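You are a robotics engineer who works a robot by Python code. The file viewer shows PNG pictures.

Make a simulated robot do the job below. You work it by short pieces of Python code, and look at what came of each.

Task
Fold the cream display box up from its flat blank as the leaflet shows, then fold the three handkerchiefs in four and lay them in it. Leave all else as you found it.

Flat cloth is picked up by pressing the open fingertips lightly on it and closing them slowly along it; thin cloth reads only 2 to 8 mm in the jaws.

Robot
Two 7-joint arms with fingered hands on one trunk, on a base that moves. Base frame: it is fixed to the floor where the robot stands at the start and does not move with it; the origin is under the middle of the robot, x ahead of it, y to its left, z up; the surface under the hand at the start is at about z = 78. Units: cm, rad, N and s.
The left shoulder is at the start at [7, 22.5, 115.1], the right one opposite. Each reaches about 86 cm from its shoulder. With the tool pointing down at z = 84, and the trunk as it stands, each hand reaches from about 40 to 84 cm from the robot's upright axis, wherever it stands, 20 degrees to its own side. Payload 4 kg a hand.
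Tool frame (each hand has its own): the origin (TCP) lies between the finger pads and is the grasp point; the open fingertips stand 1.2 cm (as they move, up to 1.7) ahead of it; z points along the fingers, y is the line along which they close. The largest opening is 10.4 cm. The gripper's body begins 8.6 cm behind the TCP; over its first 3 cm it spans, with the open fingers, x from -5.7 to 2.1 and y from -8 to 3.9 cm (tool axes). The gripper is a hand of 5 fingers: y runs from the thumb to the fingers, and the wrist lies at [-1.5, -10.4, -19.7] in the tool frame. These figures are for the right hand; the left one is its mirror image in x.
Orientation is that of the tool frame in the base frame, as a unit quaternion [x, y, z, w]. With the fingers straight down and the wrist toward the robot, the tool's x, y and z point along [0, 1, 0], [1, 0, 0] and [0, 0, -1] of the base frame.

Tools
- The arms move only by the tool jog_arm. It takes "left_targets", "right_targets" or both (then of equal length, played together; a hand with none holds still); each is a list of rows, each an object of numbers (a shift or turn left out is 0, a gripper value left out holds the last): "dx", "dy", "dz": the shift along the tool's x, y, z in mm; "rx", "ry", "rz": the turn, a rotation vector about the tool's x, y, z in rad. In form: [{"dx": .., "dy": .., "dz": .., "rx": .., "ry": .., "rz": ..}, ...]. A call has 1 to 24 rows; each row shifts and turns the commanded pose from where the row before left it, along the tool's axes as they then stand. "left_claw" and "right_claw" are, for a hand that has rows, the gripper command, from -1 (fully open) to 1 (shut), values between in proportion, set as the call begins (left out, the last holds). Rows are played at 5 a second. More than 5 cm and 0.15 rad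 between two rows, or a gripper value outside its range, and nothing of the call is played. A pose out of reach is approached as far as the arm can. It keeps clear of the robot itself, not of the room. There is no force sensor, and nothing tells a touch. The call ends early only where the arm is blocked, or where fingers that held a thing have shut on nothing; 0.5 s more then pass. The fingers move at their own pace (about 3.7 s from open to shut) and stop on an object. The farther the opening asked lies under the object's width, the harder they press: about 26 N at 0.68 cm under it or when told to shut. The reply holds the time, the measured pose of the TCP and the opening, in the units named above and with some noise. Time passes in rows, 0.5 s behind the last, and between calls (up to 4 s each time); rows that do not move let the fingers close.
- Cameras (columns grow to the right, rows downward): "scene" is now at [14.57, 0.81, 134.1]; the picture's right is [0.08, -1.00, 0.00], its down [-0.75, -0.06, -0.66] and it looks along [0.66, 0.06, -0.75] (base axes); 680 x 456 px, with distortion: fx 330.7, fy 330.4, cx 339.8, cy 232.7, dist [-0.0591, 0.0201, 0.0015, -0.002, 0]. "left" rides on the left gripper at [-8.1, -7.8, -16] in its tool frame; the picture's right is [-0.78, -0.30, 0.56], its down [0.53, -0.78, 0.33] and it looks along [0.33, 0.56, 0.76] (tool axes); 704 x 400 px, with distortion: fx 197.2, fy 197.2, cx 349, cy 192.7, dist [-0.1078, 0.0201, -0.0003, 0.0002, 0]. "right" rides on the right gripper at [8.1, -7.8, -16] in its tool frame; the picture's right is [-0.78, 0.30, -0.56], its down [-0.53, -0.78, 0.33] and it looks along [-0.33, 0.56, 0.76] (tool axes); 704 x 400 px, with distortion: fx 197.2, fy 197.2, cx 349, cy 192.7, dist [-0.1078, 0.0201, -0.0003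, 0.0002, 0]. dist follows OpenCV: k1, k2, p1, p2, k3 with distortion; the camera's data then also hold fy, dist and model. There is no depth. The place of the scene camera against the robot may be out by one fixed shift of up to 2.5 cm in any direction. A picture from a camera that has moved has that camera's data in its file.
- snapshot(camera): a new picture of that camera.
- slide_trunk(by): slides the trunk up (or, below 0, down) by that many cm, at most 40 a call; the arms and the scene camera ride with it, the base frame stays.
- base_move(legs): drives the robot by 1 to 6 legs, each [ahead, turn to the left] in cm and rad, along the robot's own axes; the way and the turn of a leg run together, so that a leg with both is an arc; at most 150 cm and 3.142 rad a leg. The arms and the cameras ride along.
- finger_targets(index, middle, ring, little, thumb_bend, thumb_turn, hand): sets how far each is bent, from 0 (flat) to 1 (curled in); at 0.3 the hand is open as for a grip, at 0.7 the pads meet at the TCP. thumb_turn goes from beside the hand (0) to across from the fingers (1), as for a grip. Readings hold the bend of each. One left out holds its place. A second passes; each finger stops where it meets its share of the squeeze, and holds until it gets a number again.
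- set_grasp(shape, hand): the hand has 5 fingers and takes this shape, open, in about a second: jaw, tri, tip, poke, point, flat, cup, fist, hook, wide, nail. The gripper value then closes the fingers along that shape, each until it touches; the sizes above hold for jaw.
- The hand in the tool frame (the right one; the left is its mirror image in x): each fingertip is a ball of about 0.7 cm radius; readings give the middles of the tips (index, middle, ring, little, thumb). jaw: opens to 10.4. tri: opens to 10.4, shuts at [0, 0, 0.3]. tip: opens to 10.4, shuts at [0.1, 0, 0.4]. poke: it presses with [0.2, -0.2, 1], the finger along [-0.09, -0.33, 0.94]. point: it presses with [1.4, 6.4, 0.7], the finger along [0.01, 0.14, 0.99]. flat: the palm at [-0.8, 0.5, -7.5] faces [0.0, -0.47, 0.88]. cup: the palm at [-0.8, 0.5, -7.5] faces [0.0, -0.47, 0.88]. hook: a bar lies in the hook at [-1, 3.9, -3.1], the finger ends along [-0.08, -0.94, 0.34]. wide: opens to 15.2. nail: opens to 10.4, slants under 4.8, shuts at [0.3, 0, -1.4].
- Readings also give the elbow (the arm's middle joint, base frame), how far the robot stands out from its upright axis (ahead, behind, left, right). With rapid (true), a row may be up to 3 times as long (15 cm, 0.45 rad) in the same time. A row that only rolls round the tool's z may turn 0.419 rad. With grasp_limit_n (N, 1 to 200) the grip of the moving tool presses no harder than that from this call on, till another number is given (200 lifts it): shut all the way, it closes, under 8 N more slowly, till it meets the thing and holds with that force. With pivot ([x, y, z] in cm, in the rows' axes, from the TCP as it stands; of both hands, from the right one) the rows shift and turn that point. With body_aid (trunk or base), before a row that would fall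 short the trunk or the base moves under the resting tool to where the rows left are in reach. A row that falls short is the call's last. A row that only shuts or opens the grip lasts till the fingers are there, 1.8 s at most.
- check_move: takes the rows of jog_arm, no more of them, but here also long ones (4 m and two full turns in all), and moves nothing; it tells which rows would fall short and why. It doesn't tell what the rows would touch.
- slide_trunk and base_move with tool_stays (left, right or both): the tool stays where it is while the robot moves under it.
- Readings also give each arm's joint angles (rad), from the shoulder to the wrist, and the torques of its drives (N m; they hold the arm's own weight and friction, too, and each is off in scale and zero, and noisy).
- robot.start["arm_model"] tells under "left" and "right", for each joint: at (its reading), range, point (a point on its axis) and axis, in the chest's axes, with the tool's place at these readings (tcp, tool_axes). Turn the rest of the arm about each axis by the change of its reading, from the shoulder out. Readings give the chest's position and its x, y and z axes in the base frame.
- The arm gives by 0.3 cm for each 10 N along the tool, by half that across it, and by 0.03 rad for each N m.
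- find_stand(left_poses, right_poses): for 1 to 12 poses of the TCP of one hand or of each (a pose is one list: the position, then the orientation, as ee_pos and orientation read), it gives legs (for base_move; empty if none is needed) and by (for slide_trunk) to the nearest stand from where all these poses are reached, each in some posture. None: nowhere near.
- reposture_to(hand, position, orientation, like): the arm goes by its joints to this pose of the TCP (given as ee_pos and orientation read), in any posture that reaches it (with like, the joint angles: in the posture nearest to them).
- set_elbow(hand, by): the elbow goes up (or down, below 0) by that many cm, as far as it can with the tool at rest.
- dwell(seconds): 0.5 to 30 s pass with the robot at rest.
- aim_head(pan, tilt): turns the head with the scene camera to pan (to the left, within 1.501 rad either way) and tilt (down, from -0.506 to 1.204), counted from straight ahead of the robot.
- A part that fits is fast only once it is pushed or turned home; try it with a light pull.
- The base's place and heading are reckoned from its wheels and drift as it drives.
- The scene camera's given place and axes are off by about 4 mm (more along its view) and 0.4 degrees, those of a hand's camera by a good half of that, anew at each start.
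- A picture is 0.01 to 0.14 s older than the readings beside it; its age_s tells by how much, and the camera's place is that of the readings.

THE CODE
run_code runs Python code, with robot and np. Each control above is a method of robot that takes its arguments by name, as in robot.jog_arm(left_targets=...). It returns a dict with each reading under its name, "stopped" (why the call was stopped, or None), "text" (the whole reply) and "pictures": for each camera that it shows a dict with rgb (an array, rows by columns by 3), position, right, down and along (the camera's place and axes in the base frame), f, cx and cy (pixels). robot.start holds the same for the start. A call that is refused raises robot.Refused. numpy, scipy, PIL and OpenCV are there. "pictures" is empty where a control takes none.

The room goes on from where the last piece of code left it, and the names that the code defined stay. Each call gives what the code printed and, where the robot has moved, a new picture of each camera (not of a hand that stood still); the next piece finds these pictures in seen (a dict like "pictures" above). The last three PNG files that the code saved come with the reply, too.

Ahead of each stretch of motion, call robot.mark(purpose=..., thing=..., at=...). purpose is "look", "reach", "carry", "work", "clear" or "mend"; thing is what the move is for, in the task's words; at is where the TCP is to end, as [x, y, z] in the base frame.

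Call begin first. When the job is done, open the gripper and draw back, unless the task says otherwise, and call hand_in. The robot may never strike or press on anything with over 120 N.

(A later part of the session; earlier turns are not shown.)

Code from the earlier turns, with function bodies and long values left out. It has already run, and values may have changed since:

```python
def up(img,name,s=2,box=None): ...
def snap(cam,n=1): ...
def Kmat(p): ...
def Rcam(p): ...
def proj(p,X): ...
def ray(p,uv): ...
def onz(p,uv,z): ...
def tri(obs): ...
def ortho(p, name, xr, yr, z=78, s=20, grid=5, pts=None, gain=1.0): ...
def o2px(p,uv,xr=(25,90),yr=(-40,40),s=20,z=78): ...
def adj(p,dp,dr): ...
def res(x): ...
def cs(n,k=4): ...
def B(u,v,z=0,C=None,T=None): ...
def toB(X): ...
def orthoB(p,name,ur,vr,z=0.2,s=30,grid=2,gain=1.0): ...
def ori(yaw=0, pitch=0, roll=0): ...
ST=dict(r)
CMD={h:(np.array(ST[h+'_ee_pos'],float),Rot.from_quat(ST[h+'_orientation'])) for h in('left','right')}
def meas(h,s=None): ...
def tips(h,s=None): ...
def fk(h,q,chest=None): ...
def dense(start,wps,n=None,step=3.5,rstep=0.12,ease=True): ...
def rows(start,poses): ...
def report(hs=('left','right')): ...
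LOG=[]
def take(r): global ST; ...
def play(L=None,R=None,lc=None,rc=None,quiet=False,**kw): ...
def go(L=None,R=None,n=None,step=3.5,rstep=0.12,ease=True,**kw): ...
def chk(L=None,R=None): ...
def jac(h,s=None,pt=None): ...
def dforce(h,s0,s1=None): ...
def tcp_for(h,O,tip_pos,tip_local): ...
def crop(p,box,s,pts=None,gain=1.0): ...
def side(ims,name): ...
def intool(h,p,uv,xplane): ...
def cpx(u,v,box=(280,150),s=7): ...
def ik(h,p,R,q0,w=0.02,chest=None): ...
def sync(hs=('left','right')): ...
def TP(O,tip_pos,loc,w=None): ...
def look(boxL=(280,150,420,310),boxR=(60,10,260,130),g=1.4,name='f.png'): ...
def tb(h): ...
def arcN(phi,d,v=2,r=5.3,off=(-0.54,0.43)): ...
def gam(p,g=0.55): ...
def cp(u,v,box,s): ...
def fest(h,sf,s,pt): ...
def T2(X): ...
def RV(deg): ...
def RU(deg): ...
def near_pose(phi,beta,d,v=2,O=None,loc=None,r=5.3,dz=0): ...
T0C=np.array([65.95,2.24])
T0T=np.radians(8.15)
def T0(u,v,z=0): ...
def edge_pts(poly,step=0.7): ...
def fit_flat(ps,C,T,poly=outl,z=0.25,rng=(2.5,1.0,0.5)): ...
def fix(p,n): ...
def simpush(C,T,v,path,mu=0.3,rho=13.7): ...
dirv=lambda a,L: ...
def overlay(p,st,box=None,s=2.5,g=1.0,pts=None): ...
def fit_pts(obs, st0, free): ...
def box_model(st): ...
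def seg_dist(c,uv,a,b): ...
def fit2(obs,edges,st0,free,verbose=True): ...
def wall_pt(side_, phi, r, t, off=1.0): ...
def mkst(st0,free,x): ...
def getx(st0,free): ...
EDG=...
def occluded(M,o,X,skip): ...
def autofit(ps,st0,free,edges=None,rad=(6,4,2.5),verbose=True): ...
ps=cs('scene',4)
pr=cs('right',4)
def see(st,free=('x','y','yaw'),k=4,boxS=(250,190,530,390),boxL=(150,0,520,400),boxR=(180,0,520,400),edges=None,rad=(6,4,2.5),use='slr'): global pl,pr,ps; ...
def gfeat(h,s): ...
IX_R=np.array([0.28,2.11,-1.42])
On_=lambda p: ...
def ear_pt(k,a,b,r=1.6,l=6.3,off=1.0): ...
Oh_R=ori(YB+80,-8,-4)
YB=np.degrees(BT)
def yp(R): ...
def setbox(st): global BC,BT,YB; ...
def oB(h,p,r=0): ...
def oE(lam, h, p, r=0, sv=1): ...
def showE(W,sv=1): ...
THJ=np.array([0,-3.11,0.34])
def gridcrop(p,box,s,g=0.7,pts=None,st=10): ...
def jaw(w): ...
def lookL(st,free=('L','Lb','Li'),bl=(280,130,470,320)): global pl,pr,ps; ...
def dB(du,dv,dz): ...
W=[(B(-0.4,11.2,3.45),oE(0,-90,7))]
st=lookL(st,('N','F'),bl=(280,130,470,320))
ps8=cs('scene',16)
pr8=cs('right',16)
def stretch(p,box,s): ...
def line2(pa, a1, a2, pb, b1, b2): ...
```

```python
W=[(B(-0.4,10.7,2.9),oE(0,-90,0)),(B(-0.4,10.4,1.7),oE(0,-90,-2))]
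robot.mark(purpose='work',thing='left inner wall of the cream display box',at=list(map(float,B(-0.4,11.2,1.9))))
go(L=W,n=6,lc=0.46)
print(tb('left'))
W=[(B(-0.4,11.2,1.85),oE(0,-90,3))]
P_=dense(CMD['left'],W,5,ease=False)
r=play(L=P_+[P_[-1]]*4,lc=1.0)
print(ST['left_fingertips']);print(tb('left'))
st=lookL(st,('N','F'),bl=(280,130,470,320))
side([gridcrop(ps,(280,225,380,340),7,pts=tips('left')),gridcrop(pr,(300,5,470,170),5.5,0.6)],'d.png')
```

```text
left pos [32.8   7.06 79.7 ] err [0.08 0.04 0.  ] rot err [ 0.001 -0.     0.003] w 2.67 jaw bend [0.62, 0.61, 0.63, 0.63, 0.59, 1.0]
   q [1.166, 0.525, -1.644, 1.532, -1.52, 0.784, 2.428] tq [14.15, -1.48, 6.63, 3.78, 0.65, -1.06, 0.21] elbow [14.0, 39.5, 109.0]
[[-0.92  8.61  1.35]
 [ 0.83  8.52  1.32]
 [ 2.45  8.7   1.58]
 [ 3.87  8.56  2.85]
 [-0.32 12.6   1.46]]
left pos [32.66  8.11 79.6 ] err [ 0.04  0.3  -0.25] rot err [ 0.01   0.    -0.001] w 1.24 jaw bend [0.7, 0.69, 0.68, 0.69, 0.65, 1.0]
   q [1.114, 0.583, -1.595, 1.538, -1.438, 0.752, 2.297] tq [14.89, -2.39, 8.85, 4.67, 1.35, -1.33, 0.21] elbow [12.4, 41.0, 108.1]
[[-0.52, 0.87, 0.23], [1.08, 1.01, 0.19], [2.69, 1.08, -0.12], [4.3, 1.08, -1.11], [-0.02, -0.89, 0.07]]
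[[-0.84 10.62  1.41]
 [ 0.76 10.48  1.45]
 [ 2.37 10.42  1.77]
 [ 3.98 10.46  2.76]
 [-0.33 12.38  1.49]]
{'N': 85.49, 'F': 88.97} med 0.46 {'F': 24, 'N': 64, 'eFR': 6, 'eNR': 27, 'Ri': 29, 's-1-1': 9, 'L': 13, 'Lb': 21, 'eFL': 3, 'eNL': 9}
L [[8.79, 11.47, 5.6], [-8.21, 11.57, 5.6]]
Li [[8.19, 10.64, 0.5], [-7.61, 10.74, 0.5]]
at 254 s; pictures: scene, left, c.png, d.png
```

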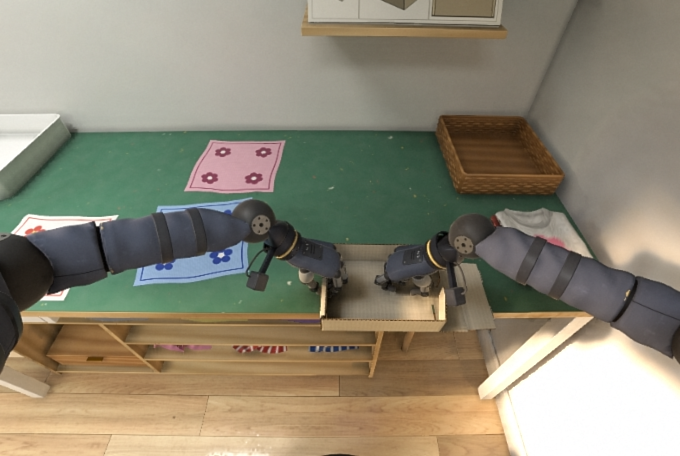

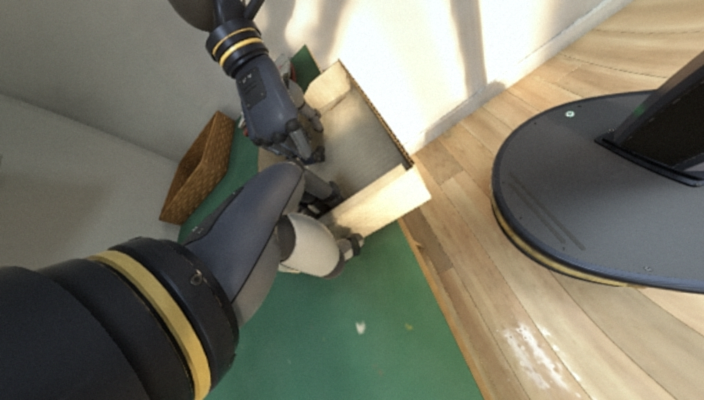

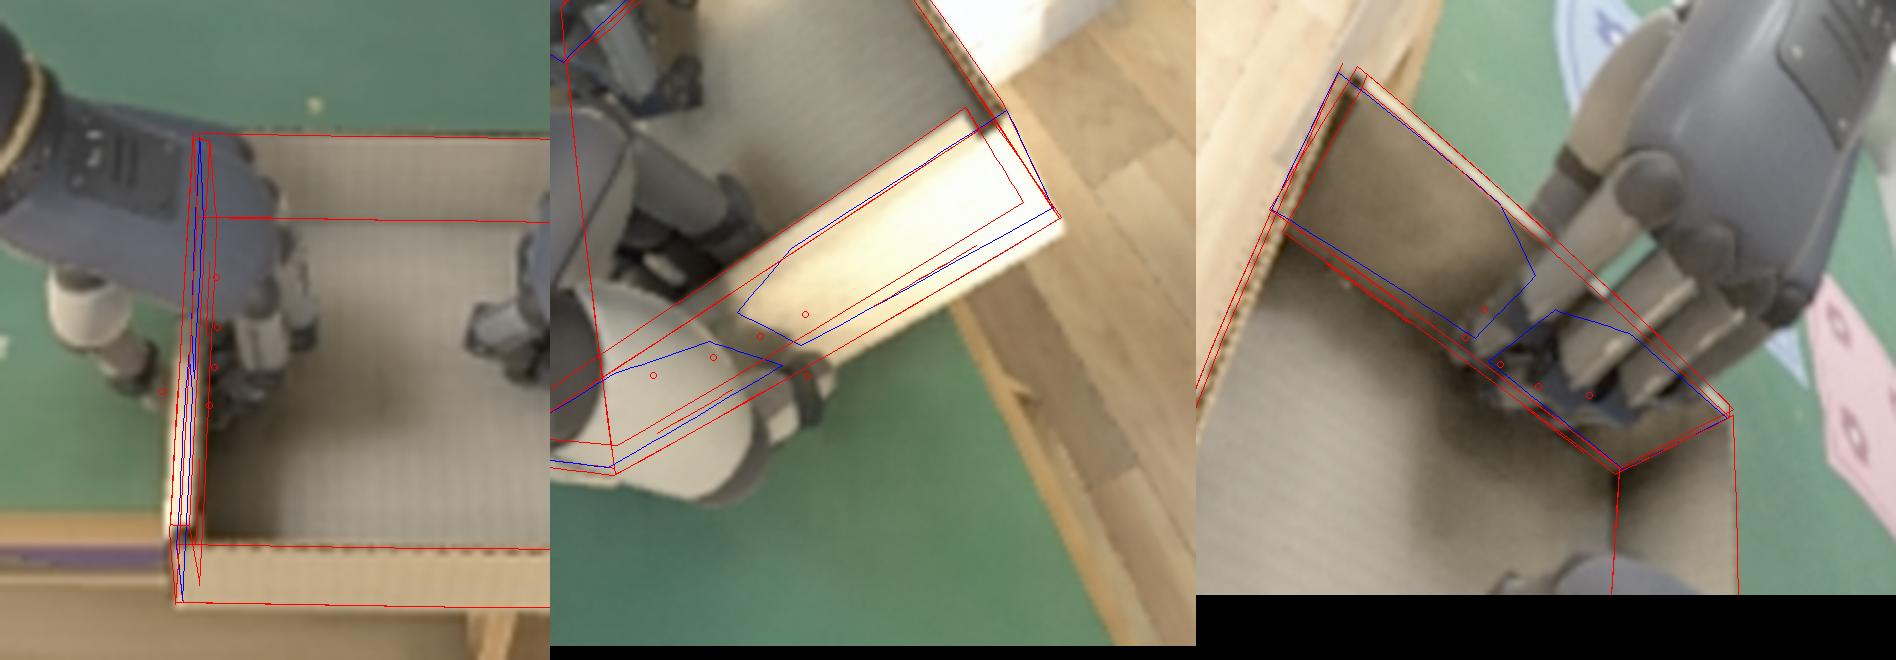

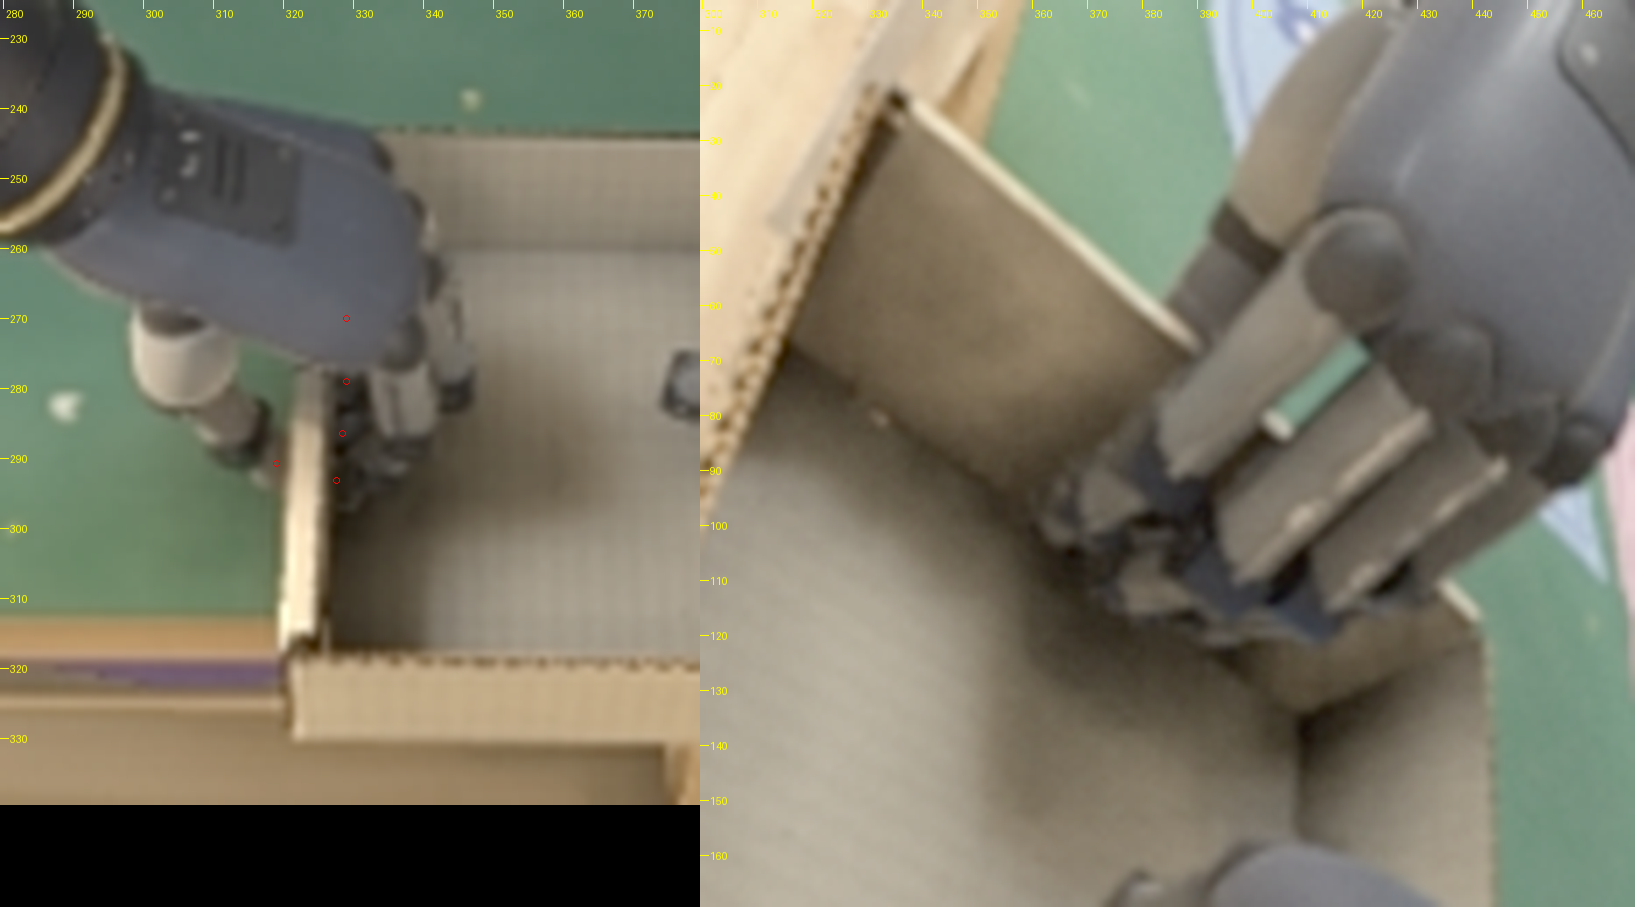

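```python
ps8=cs('scene',16);pr8=cs('right',16);pl8=cs('left',12)
side([stretch(ps8,(312,285,345,333),16),stretch(pr8,(305,10,375,110),8),stretch(pl8,(385,150,445,215),12)],'c.png')
print(ST['text'][-600:])
```

```text
-4.74], [-2.51, -0.79, -5.53], [-3.74, -0.74, -6.09], [0.22, -2.14, -1.53]]
right_joint angles: [0.829, 0.735, -1.232, 1.667, 1.23, -0.934, -0.557]
right_joint torques: [8.66, 3.4, -0.02, -0.21, -0.68, -0.08, -0.3]
right_elbow: [17.4, -41.3, 103.8]
left joints allow a turn about the tool's z of: [6.109, -0.349]
trunk travel left (down, up): [-70.2, 23.8]
robot x, y, heading: [-15.03, -2.03, 0.135]
stands out: [56.0, 27.0, 46.0, 51.0]
chest position: [-14.88, -2.04, 120.74]
chest axes: [[0.9907, 0.1361, 0.0018], [-0.1361, 0.9907, -0.0006], [-0.0019, 0.0004, 1.0]]
head pan, tilt: [0.002, 0.848]
at 254 s; pictures: c.png
```

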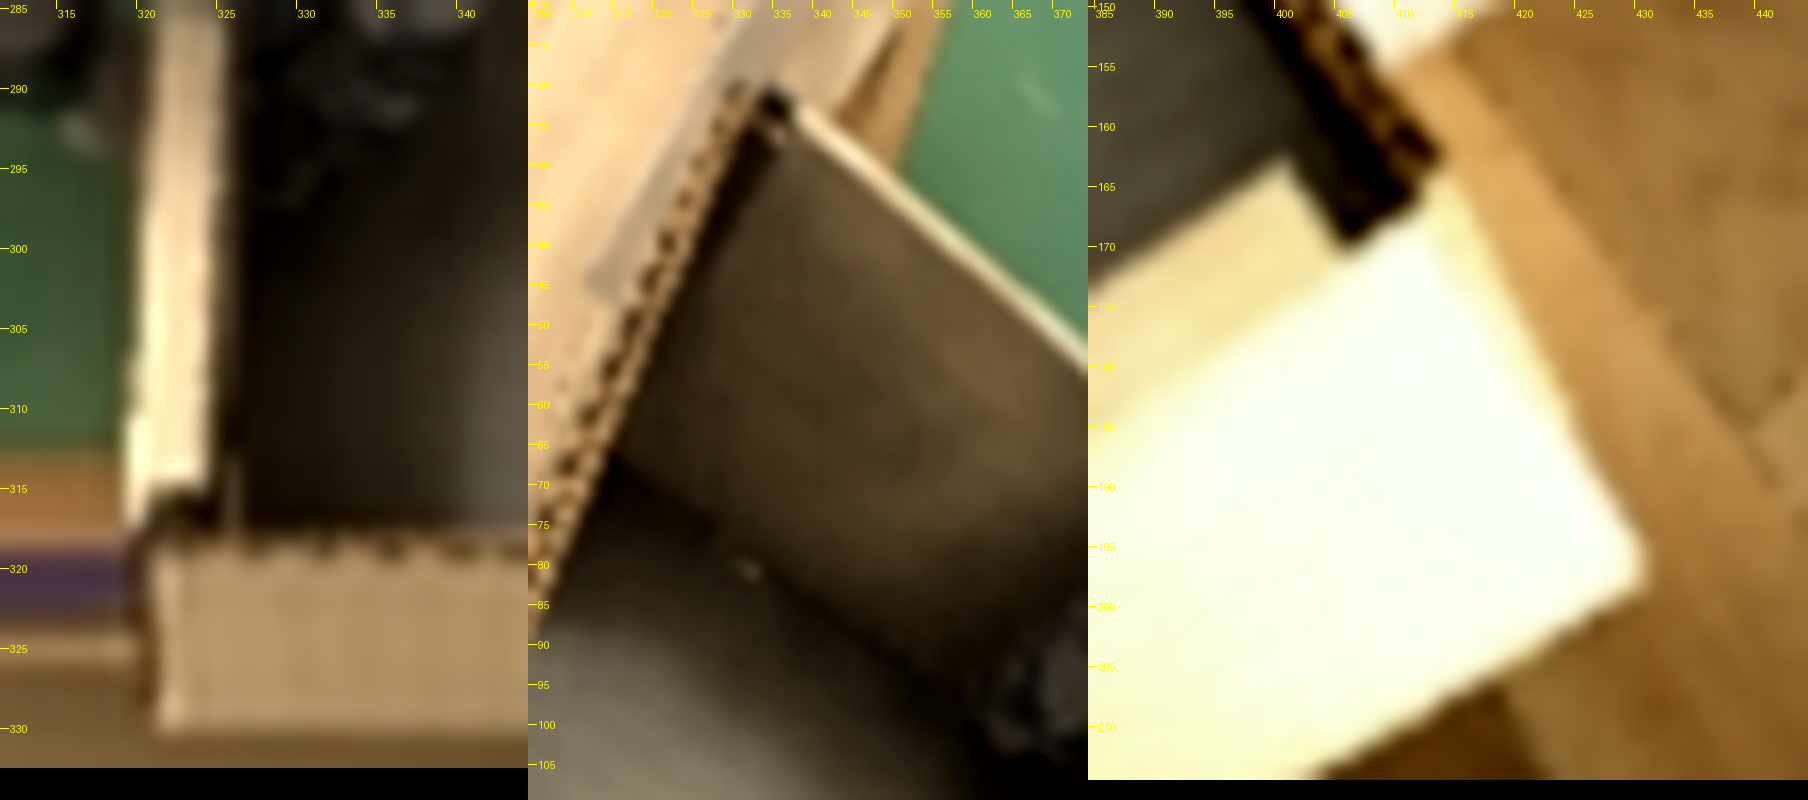

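```python
print('foot',line2(ps8,(325.6,300),(325.2,314),pr8,(315.5,67),(355,93)))
print('h2',line2(ps8,(325.4,290),(324.4,314),pr8,(338,24.5),(374,56)))
print('h1 outer',line2(ps8,(320.6,292),(319.2,314),pr8,(339.5,22),(374,52)))
print('slot bright',toB(np.reshape(onz(pr8,(332,80.5),78.15),-1)[:3]),toB(np.reshape(onz(ps8,(326,315),78.3),-1)[:3]))
```

```text
foot [array([-1.87, 11.  ,  0.44]), array([-4.98, 10.97,  0.35])]
h2 [array([-2.65, 10.86,  5.6 ]), array([-7.75, 10.85,  5.69])]
h1 outer [array([-3.  , 11.77,  5.44]), array([-7.64, 11.81,  5.46])]
slot bright [-5.08864465 10.79543049  0.15      ] [-5.17400131 10.80232375  0.3       ]
at 254 s; pictures: none, as the robot has not moved
```

```python
W=[(B(-0.4,11.42,1.0),oE(0,-90,-3))]
robot.mark(purpose='work',thing='tabs of the left inner wall into their slots',at=list(map(float,W[-1][0])))
go(L=W,n=4)
print(tb('left'))
ps8=cs('scene',12);pr8=cs('right',12)
W=[(B(-0.4,11.3,1.7),oE(0,-90,-2)),(B(-0.4,11.2,2.6),oE(0,-90,0))]
P_=dense(CMD['left'],W[:1],2,ease=False)
play(L=P_+[P_[-1]]*2+dense(P_[-1],W[1:],2),lc=0.35)
print(tb('left'))
st=lookL(st,('N','F'),bl=(280,130,470,320))
side([stretch(pr8,(305,10,375,110),7),stretch(pr,(305,10,375,110),7),gridcrop(ps,(300,235,350,335),7)],'d.png')
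```

```text
left pos [32.68  8.07 79.47] err [0.09 0.04 0.47] rot err [-0.002 -0.006 -0.003] w 1.27 jaw bend [0.7, 0.7, 0.69, 0.7, 0.64, 1.0]
   q [1.164, 0.543, -1.646, 1.534, -1.52, 0.791, 2.409] tq [10.28, -2.15, 4.0, 1.49, 0.04, -0.95, 0.15] elbow [13.7, 40.0, 109.0]
[[-0.82 10.6   1.19]
 [ 0.78 10.45  1.24]
 [ 2.39 10.46  1.49]
 [ 3.91 10.36  2.76]
 [-0.32 12.34  1.44]]
left pos [32.61  7.73 80.53] err [-0.01 -0.08 -0.07] rot err [ 0.004 -0.004 -0.003] w 3.24 jaw bend [0.57, 0.57, 0.57, 0.57, 0.57, 1.0]
   q [1.157, 0.567, -1.62, 1.56, -1.489, 0.78, 2.386] tq [14.62, 0.57, 7.94, 2.54, 0.5, -0.56, 0.06] elbow [13.2, 40.6, 109.0]
[[-1.03  8.74  2.13]
 [ 0.7   8.74  2.2 ]
 [ 2.4   8.69  2.52]
 [ 3.77  8.56  3.7 ]
 [-0.27 13.59  2.26]]
{'N': 84.57, 'F': 89.77} med 0.5 {'F': 21, 'N': 62, 'eFR': 7, 'eNL': 12, 'eNR': 26, 'Ri': 29, 's-1-1': 8, 'L': 12, 'Lb': 20, 'Li': 1}
L [[8.79, 11.47, 5.6], [-8.21, 11.57, 5.6]]
Li [[8.19, 10.64, 0.5], [-7.61, 10.74, 0.5]]
at 256 s; pictures: scene, left, c.png, d.png
```

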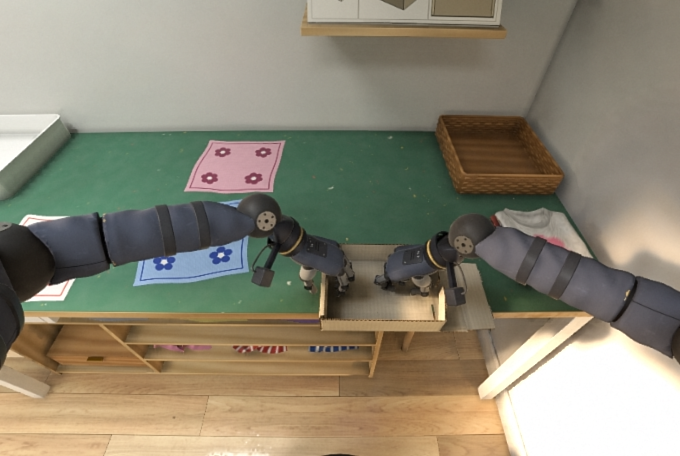

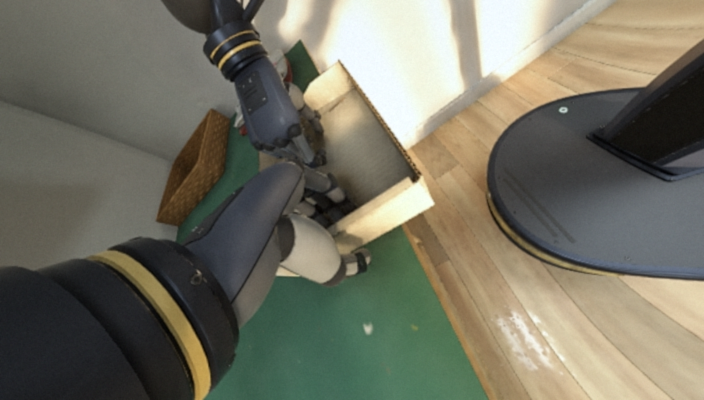

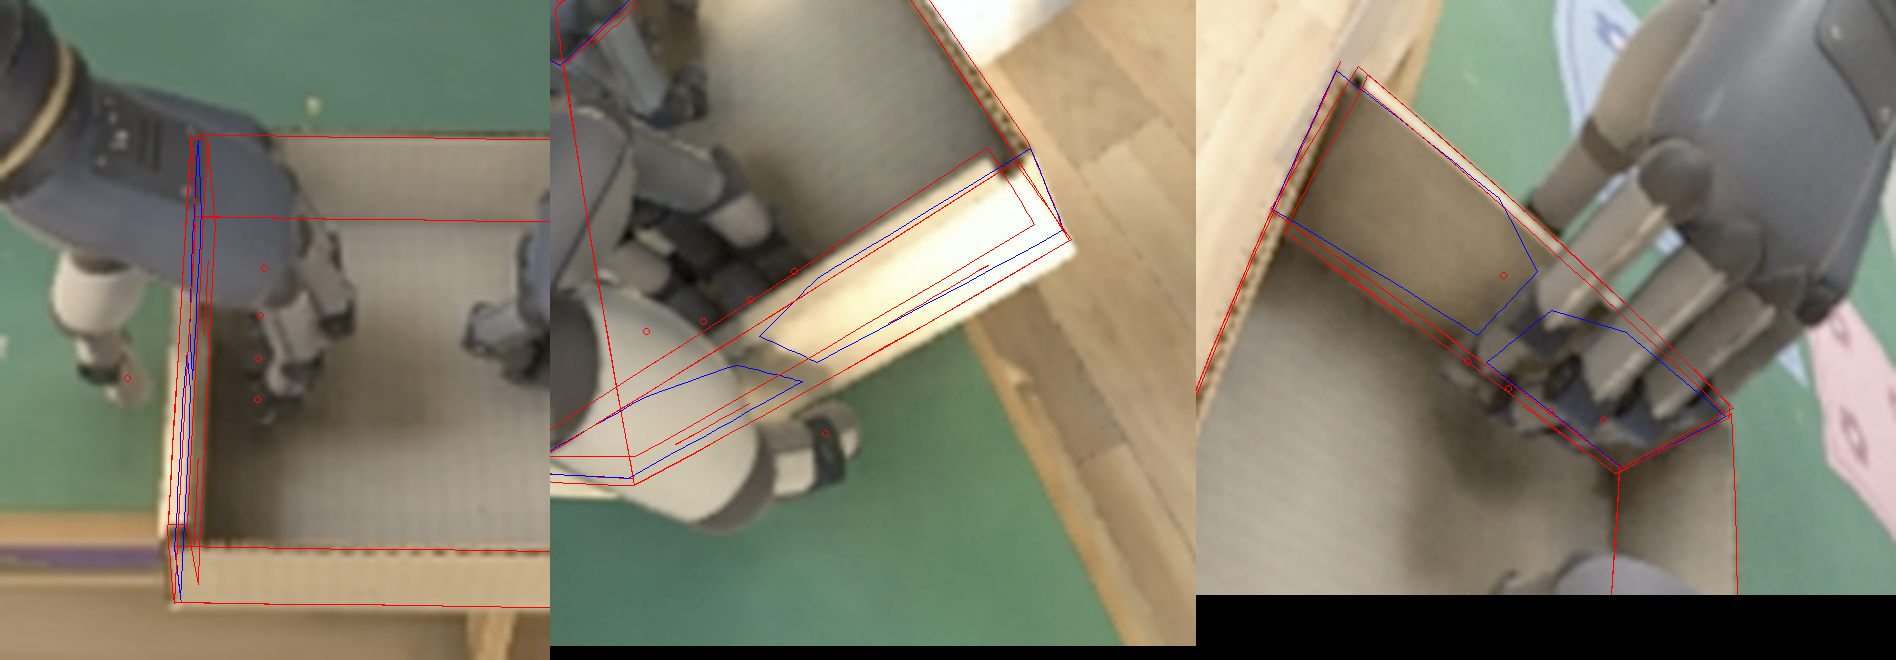

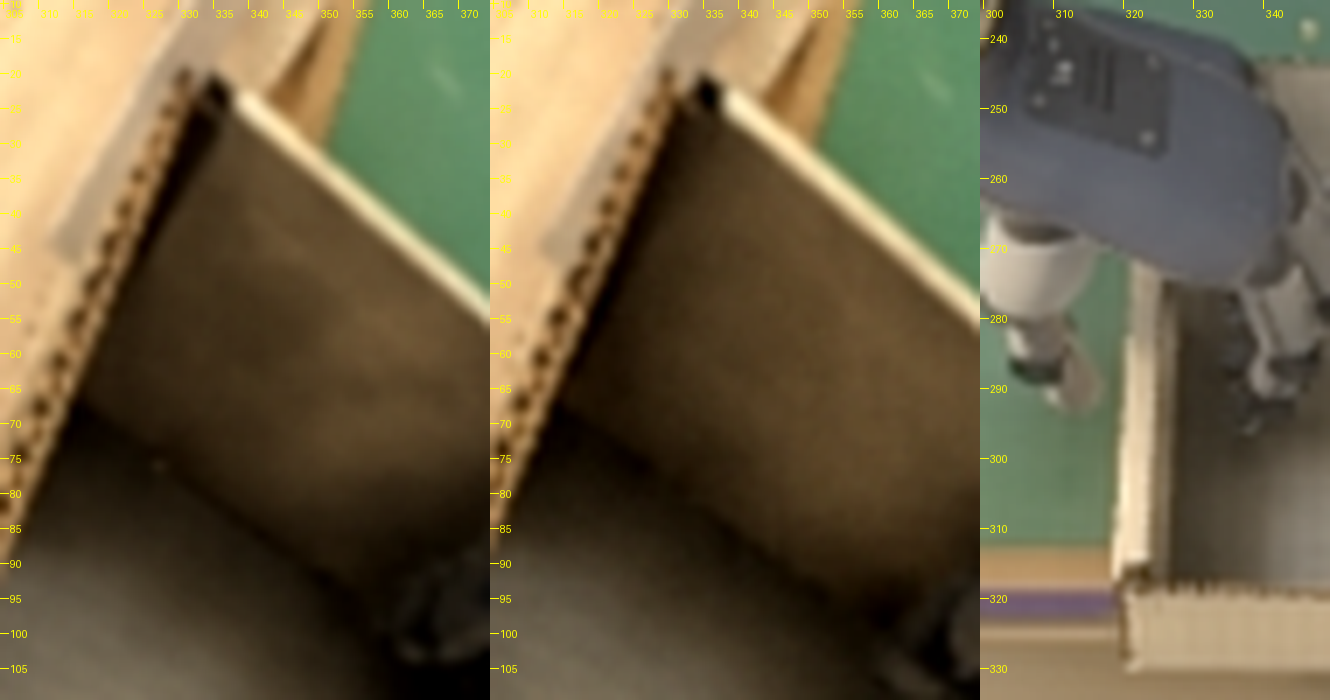

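```python
for s in LOG[-8:]:
    t=s['text']; known=('time','left','right','trunk','robot','stands','chest','head')
    print(s['time'],[l for l in t.split('\n') if not l.startswith(known)],'click' in t.lower())
ps8=cs('scene',16);pr8=cs('right',16);pl8=cs('left',12)
side([stretch(ps8,(312,285,345,333),16),stretch(pr8,(305,10,375,110),8),stretch(pr8,(380,100,450,160),9)],'c.png')
```

```text
245.1 [] False
246.6 [] False
248.7 [] False
250.0 [] False
251.7 [] False
253.6 [] False
254.6 [] False
256.3 [] False
at 256 s; pictures: c.png
```

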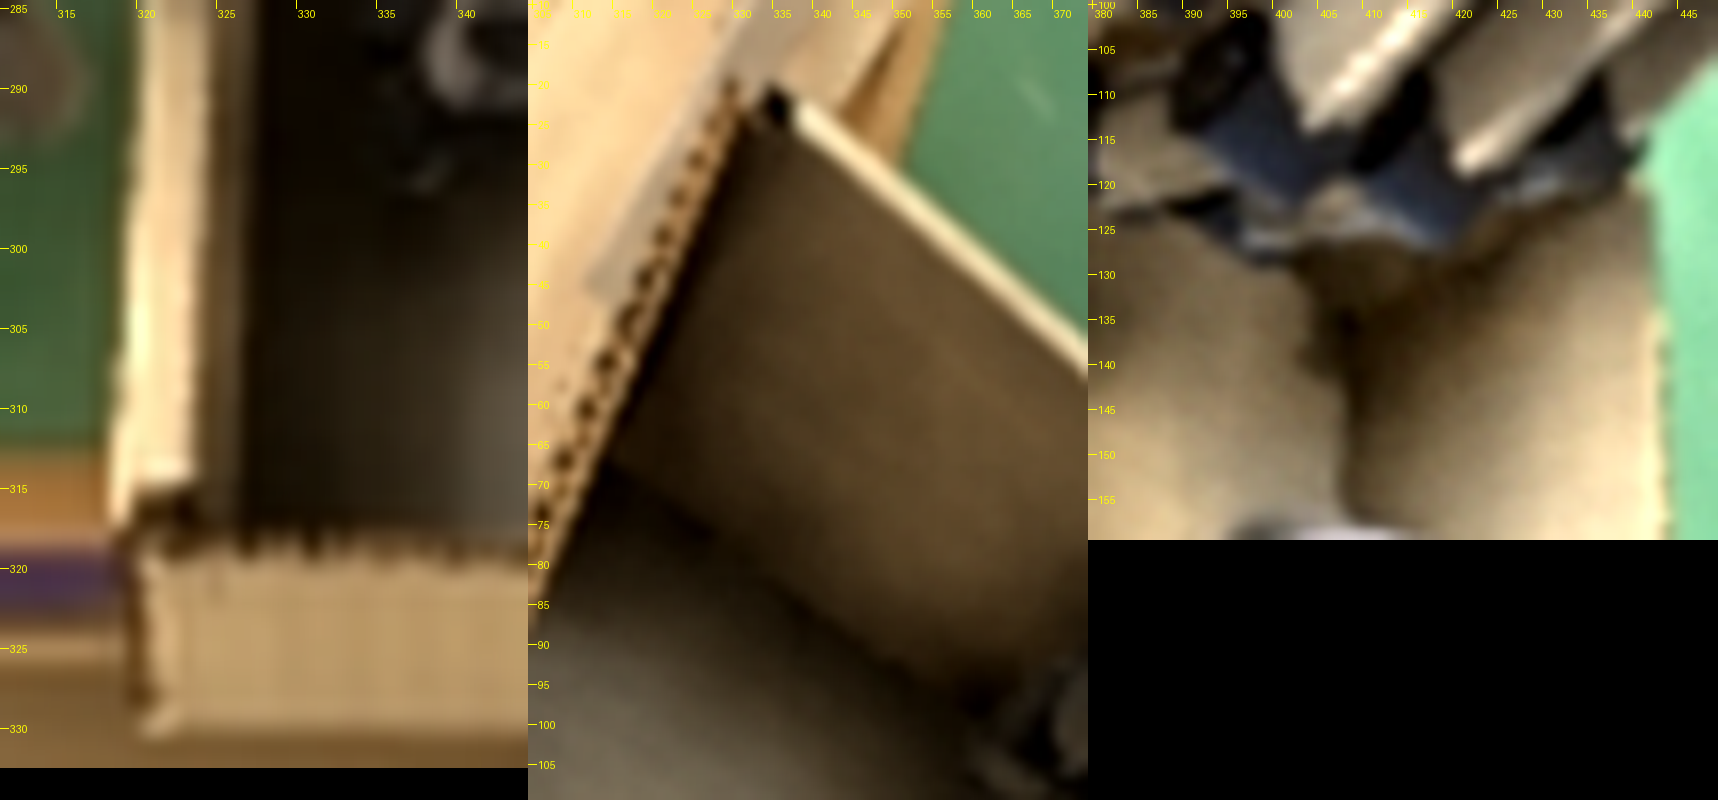

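```python
IXC=np.array([-0.55,0.72,0.38])   # index tip of the shut left jaw
OLh=oE(0,-90,0)
Lw=[(B(-0.4,11.3,5.5),OLh),(B(-0.3,11.7,7.7),OLh)]
robot.mark(purpose='reach',thing='top of the left end wall',at=list(map(float,Lw[-1][0])))
go(L=Lw,quiet=True,step=2.8)
Lw=[TP(OLh,B(-0.9,11.15,7.1),IXC),TP(OLh,B(-0.9,11.15,5.75),IXC,1.0)]
Ld=dense(CMD['left'],Lw[:1],4)+dense(Lw[0],Lw[1:],5)
Rw=[TP(Oh_R,B(0.5,-2.8,3.5),IX_R),TP(ori(YB+68,0,0),B(-0.5,-4.5,9.5),IX_R),TP(ori(YB+48,14,0),B(-1.5,-9.5,12.0),IX_R)]
Rd=dense(CMD['right'],Rw,9)
robot.mark(purpose='work',thing='top of the left end wall, to seat its tabs',at=list(map(float,Lw[-1][0])))
play(L=Ld,R=Rd,lc=0.97)
print(ST['left_fingertips']);print(tb('left'));print(tb('right'))
ps8=cs('scene',16);pr8=cs('right',12);pl8=cs('left',12)
side([stretch(ps8,(312,285,345,333),16),stretch(pl8,(340,180,480,300),7)],'c.png')
```

```text
left pos [32.86  8.22 84.68] err [ 0.29 -0.26  0.55] rot err [-0.004 -0.006 -0.001] w 0.0 jaw bend [0.71, 0.71, 0.71, 0.71, 0.7, 1.0]
   q [1.236, 0.607, -1.611, 1.634, -1.454, 0.819, 2.429] tq [10.57, 2.2, 3.42, 0.28, -0.42, 0.35, -0.06] elbow [13.2, 41.8, 111.3]
right pos [ 33.69 -14.44  88.07] err [ 0.1  -0.02 -0.04] rot err [0.002 0.003 0.003] w 3.05 nail bend [0.7, 0.93, 0.95, 0.96, 0.5, 1.0]
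   q [0.586, 1.183, -0.983, 2.094, 1.122, -0.548, -0.01] tq [11.91, 9.69, 6.55, 2.83, -0.16, 0.96, -0.19] elbow [8.0, -51.9, 109.7]
[[-0.54, -0.07, 0.28], [1.07, 0.26, 0.27], [2.79, 0.39, 0.11], [4.25, 0.62, -1.2], [0.19, -0.78, 0.36]]
[[-0.64 11.64  6.4 ]
 [ 0.97 11.31  6.42]
 [ 2.69 11.18  6.59]
 [ 4.14 10.96  7.91]
 [ 0.09 12.35  6.32]]
[[ -1.17  -9.55  11.86]
 [ -2.71 -12.7   14.57]
 [ -1.85 -14.24  15.24]
 [ -0.99 -15.13  15.79]
 [ -4.12 -12.67  11.04]]
at 261 s; pictures: scene, right, left, c.png
```

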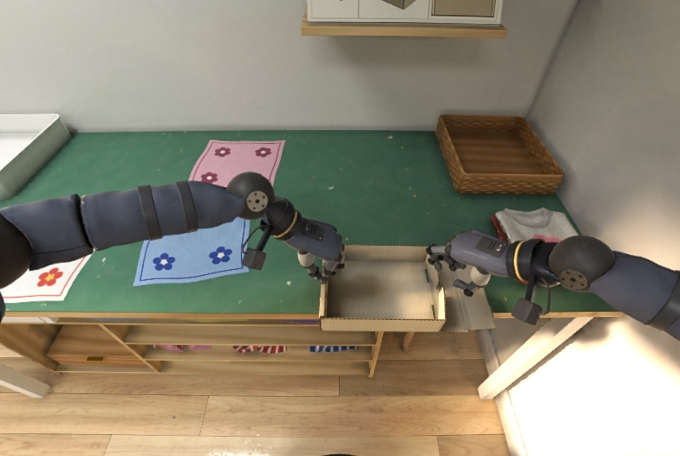

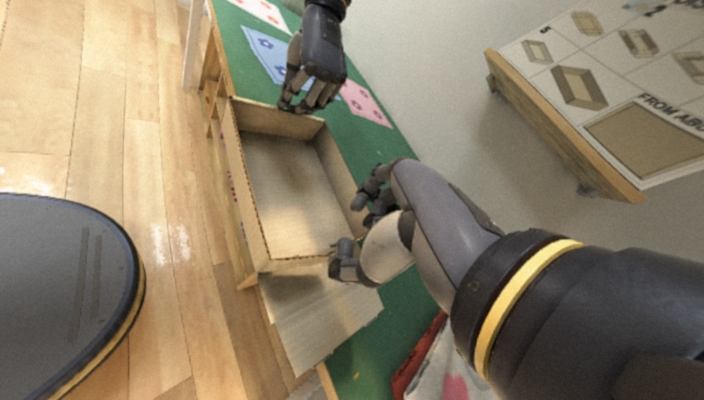

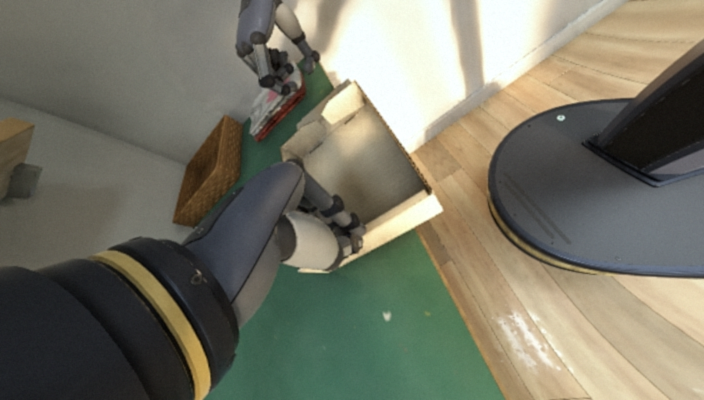

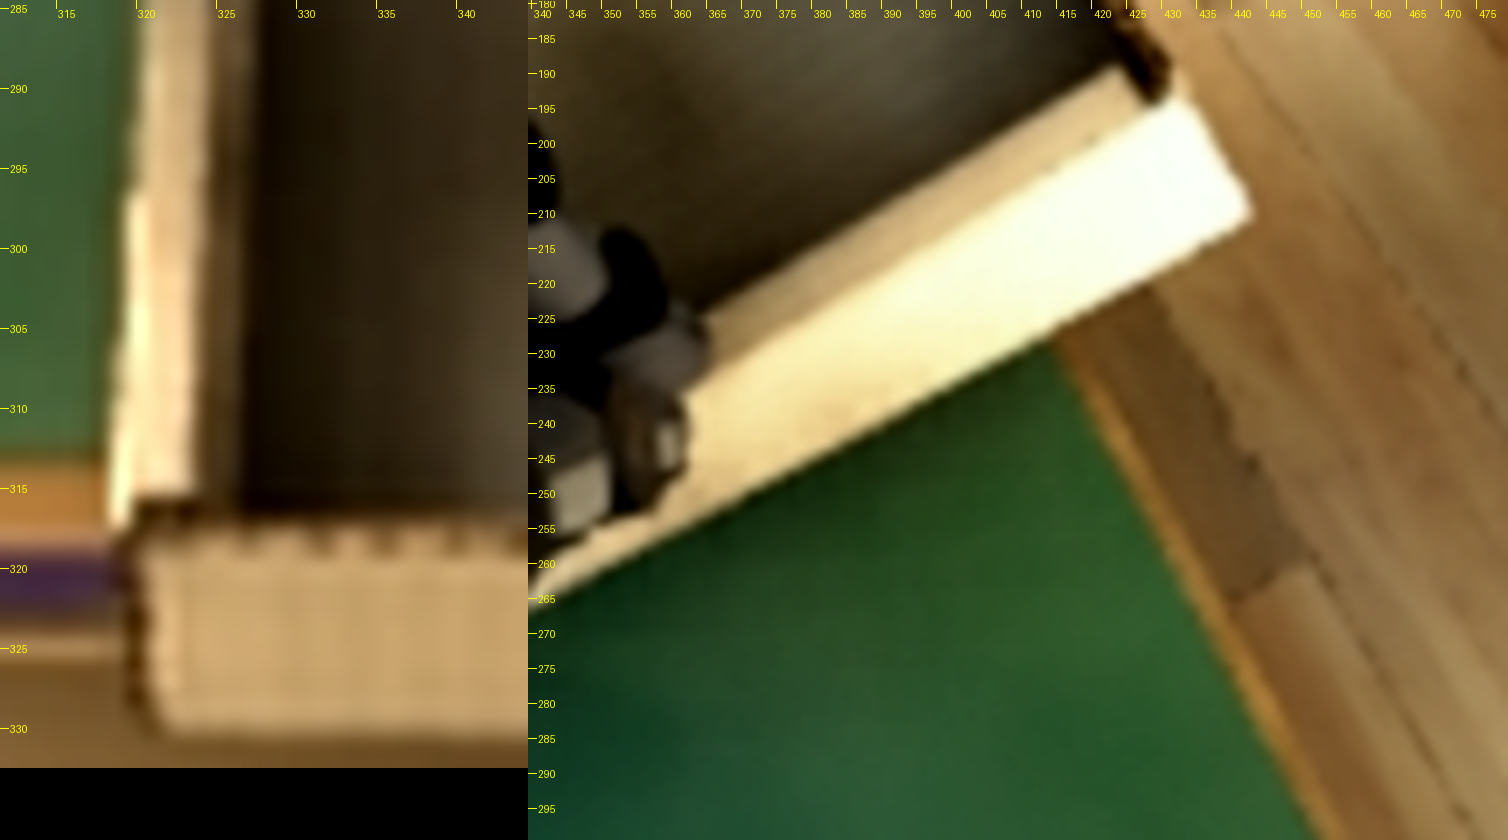

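```python
print(ST['stands out'],ST['robot x, y, heading'])
def toT(X):
    d=np.array(X)[:2]-T0C[:2]; return np.array([d[0]*np.cos(T0T)+d[1]*np.sin(T0T),-d[0]*np.sin(T0T)+d[1]*np.cos(T0T)]).round(1)
print(T0C,T0T,'elbow in table frame',toT(ST['right_elbow']))
THJR=THJ*[-1,1,1]
ER=[((-10.2,20.9,0.0),15,10,45),((-6.3,20.7,-1.5),15,10,45),((-5.8,20.5,2.0),27,10,45),((-5.0,19.3,4.3),35,10,45),((-4.4,17.3,5.6),35,10,45),((-3.9,15.2,5.9),30,8,45),((-3.3,13.6,5.3),16,0,45),((-2.8,12.8,4.9),0,-16,45),((-2.2,12.45,4.8),0,-45,45),((-0.8,12.45,4.6),0,-72,37),((-0.4,12.45,4.3),0,-90,24),((-0.4,12.45,2.0),0,-90,-3)]
WR=[TP(oE(l,h,p,0,-1),B(t[0],-t[1],t[2]),THJR) for t,l,h,p in ER]
q=np.array(ST['right_joint angles'])
for p,O in WR:
    o=ik('right',p,O,q); q=o[0]; print(o,toT(o[2]))
# wall position from the picture: table's right edge
ps=cs('scene',4)
for uv in[(628,311),(600,262),(560,200)]: print(toT(np.reshape(onz(ps,uv,78),-1)[:3]))
```

```text
[56.0, 27.0, 46.0, 60.0] [-15.02, -2.03, 0.135]
[65.95  2.24] 0.14224433403753786 elbow in table frame [-65.  -45.4]
(array([-0.63,  0.03,  0.21,  2.06,  0.7 , -0.07, -0.3 ]), 0.0, array([-22.4, -27.1,  92.9]), array([  8.1, -28.4,  87.2])) [-91.6 -16.5]
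(array([-0.5 ,  0.01,  0.2 ,  1.96,  0.67, -0.09, -0.32]), 0.0, array([-18.6, -26. ,  90.8]), array([ 12. , -27.7,  85.7])) [-87.7 -16. ]
(array([-0.48, -0.01,  0.28,  2.05,  0.76, -0.27, -0.18]), 0.0, array([-18.1, -25.4,  90.5]), array([ 12.7, -29.3,  88.9])) [-87.1 -15.4]
(array([-0.44, -0.07,  0.32,  2.09,  0.76, -0.39, -0.09]), 0.0, array([-17. , -23.6,  90. ]), array([ 13.5, -29.2,  90.8])) [-85.8 -13.8]
(array([-0.41, -0.15,  0.31,  2.14,  0.68, -0.45, -0.08]), 0.0, array([-16.5, -20.7,  89.9]), array([ 13.8, -27.2,  92.1])) [-84.9 -11. ]
(array([-0.41, -0.18,  0.25,  2.15,  0.61, -0.42, -0.15]), 0.0, array([-16.6, -19.7,  90.1]), array([ 14. , -24.9,  92.3])) [-84.8 -10. ]
(array([-0.43, -0.04,  0.12,  2.12,  0.57, -0.3 , -0.28]), 0.0, array([-16.6, -24.1,  89.8]), array([ 14.4, -23.7,  91.5])) [-85.5 -14.4]
(array([-0.39,  0.31, -0.04,  2.08,  0.64, -0.25, -0.37]), 0.0, array([-13.3, -34.8,  90.8]), array([ 16.3, -25.5,  91.9])) [-83.7 -25.4]
(array([-0.2 ,  0.32,  0.14,  1.86,  1.61, -0.86, -1.28]), 0.0, array([ -7.4, -34.6,  89.7]), array([ 23.5, -32.2,  91.8])) [-77.8 -26.1]
(array([ 0.13,  0.48, -0.02,  1.58,  1.71, -1.29, -1.34]), 0.0, array([  3. , -37.6,  91.9]), array([ 33.7, -33.6,  94.2])) [-68.  -30.5]
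(array([ 0.36,  0.52, -0.22,  1.47,  1.61, -1.52, -1.36]), 0.0, array([  9.3, -37.6,  94.4]), array([ 39.3, -30.1,  97.6])) [-61.7 -31.4]
(array([ 0.45,  0.51, -0.45,  1.6 ,  1.18, -1.53, -1.1 ]), 0.0, array([ 11.4, -36.6,  95.1]), array([ 38.1, -21.6, 100.4])) [-59.5 -30.7]
[-36.3 -53.2]
[-23.7 -53.7]
[ -2.6 -53.5]
at 261 s; pictures: none, as the robot has not moved
```

```python
robot.mark(purpose='reach',thing='right end wall of the cream display box',at=list(map(float,WR[0][0])))
take(robot.set_elbow(hand='right',by=-13))
report(['right']);print(ST['stands out'],toT(ST['right_elbow']))
take(robot.set_grasp(shape='jaw',hand='right'))
OLh=oE(0,-84,-3)
Lw=[TP(oE(0,-90,0),B(-0.9,11.0,7.8),IXC),TP(OLh,B(-0.5,6.0,8.3),IXC),TP(OLh,B(-0.3,3.4,5.0),IXC),TP(OLh,B(-0.3,3.2,1.5),IXC),TP(OLh,B(-0.3,3.2,0.2),IXC,3)]
Rw=[TP(oE(4,-22,28,0,-1),B(-7,-18,9.5),[0,-4.8,0.4]),TP(oE(10,2,38,0,-1),B(-10,-20.5,5.0),[0,-3.6,0.4]),TP(oE(15,10,45,0,-1),B(-10.2,-20.9,0.0),THJR),TP(oE(15,10,45,0,-1),B(-8.6,-20.9,-1.8),THJR,2)]
Rd=dense(CMD['right'],Rw,None,3); Ld=dense(CMD['left'],Lw,len(Rd))
print(len(Rd),chk(R=Rw)['text'][:200])
```

```text
right pos [ 33.67 -14.47  88.05] err [ 0.08 -0.05 -0.06] rot err [0.004 0.002 0.003] w 3.05 nail bend [0.7, 0.93, 0.95, 0.96, 0.5, 1.0]
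   q [0.091, 0.789, -0.246, 2.094, 1.096, -1.0, -0.328] tq [10.94, 9.66, 4.38, 4.72, 0.04, 0.86, -0.15] elbow [2.5, -45.7, 97.3]
[56.0, 27.0, 46.0, 54.0] [-69.6 -38.5]
15 every row is in reach
right fingertips at the last pose, as now bent (base frame): [[35.3, -26.5, 81.9], [35.0, -27.8, 81.4], [34.6, -29.6, 80.8], [33.3, -31.3, 81.4], [26.8, -24.5, 74.5]]
at 263 s; pictures: scene, right
```

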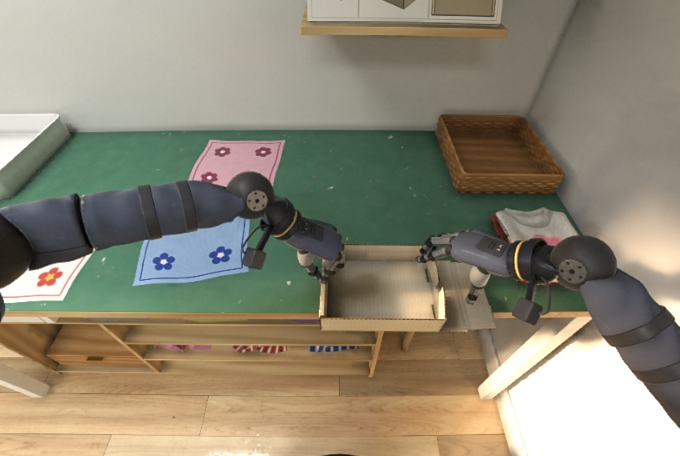

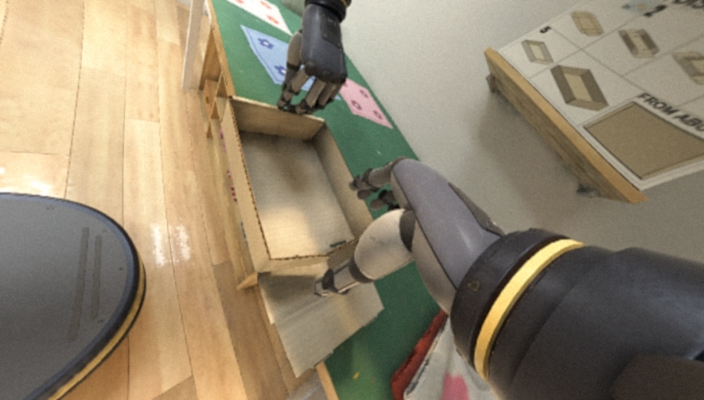

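```python
play(L=Ld,R=Rd,rc=0.115)
print(ST['stands out']);print(tb('left'));print(tb('right'))
SB=dict(st);SB.update(L=88,Lb=85,Li=90,N=87,F=90,eNL=90,eFL=90)
EDG3=[e for e in EDG if e[0] not in('Li','eNL','eFL','s11','s-11')]+[('L',3,0),('R',0,1),('R',2,3)]
SB=see(SB,('x','y','yaw','N','F','eNR','eFR'),edges=EDG3,boxS=(290,190,530,390))
```

```text
left pos [34.31  0.67 79.29] err [ 0.15 -0.03  0.67] rot err [-0.003 -0.005 -0.001] w 0.0 jaw bend [0.72, 0.71, 0.71, 0.71, 0.74, 1.0]
   q [1.199, 0.354, -1.705, 1.454, -1.649, 0.717, 2.705] tq [10.95, -0.26, 3.03, 0.14, -0.63, -0.52, -0.02] elbow [17.0, 34.6, 108.9]
right pos [ 30.89 -25.92  78.44] err [ 0.04 -0.12 -0.03] rot err [ 0.005 -0.004 -0.001] w 4.64 jaw bend [0.53, 0.53, 0.52, 0.52, 0.5, 1.0]
   q [-0.574, 0.058, 0.178, 1.974, 0.497, -0.023, -0.087] tq [0.57, 3.67, 0.38, 6.65, -0.08, 1.15, -0.16] elbow [-20.4, -27.9, 92.0]
[55.0, 27.0, 39.0, 37.0]
[[-0.28  4.1   1.04]
 [ 1.46  3.7   1.02]
 [ 3.13  3.8   1.17]
 [ 4.61  3.66  2.47]
 [ 0.61  4.22  1.16]]
[[ -4.15 -22.37   2.21]
 [ -4.44 -23.91   1.83]
 [ -5.09 -25.6    1.67]
 [ -6.01 -27.19   2.24]
 [ -8.67 -21.02  -1.74]]
{'x': 34.61, 'y': -3.14, 'yaw': 7.83, 'N': 89.38, 'F': 90.05, 'eNR': 80.19, 'eFR': 84.53} med 0.36 {'F': 34, 'N': 39, 'eFR': 28, 'eNR': 32, 'Ri': 75, 's-1-1': 6, 'L': 2, 'R': 14}
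at 267 s; pictures: scene, right, left, f.png
```

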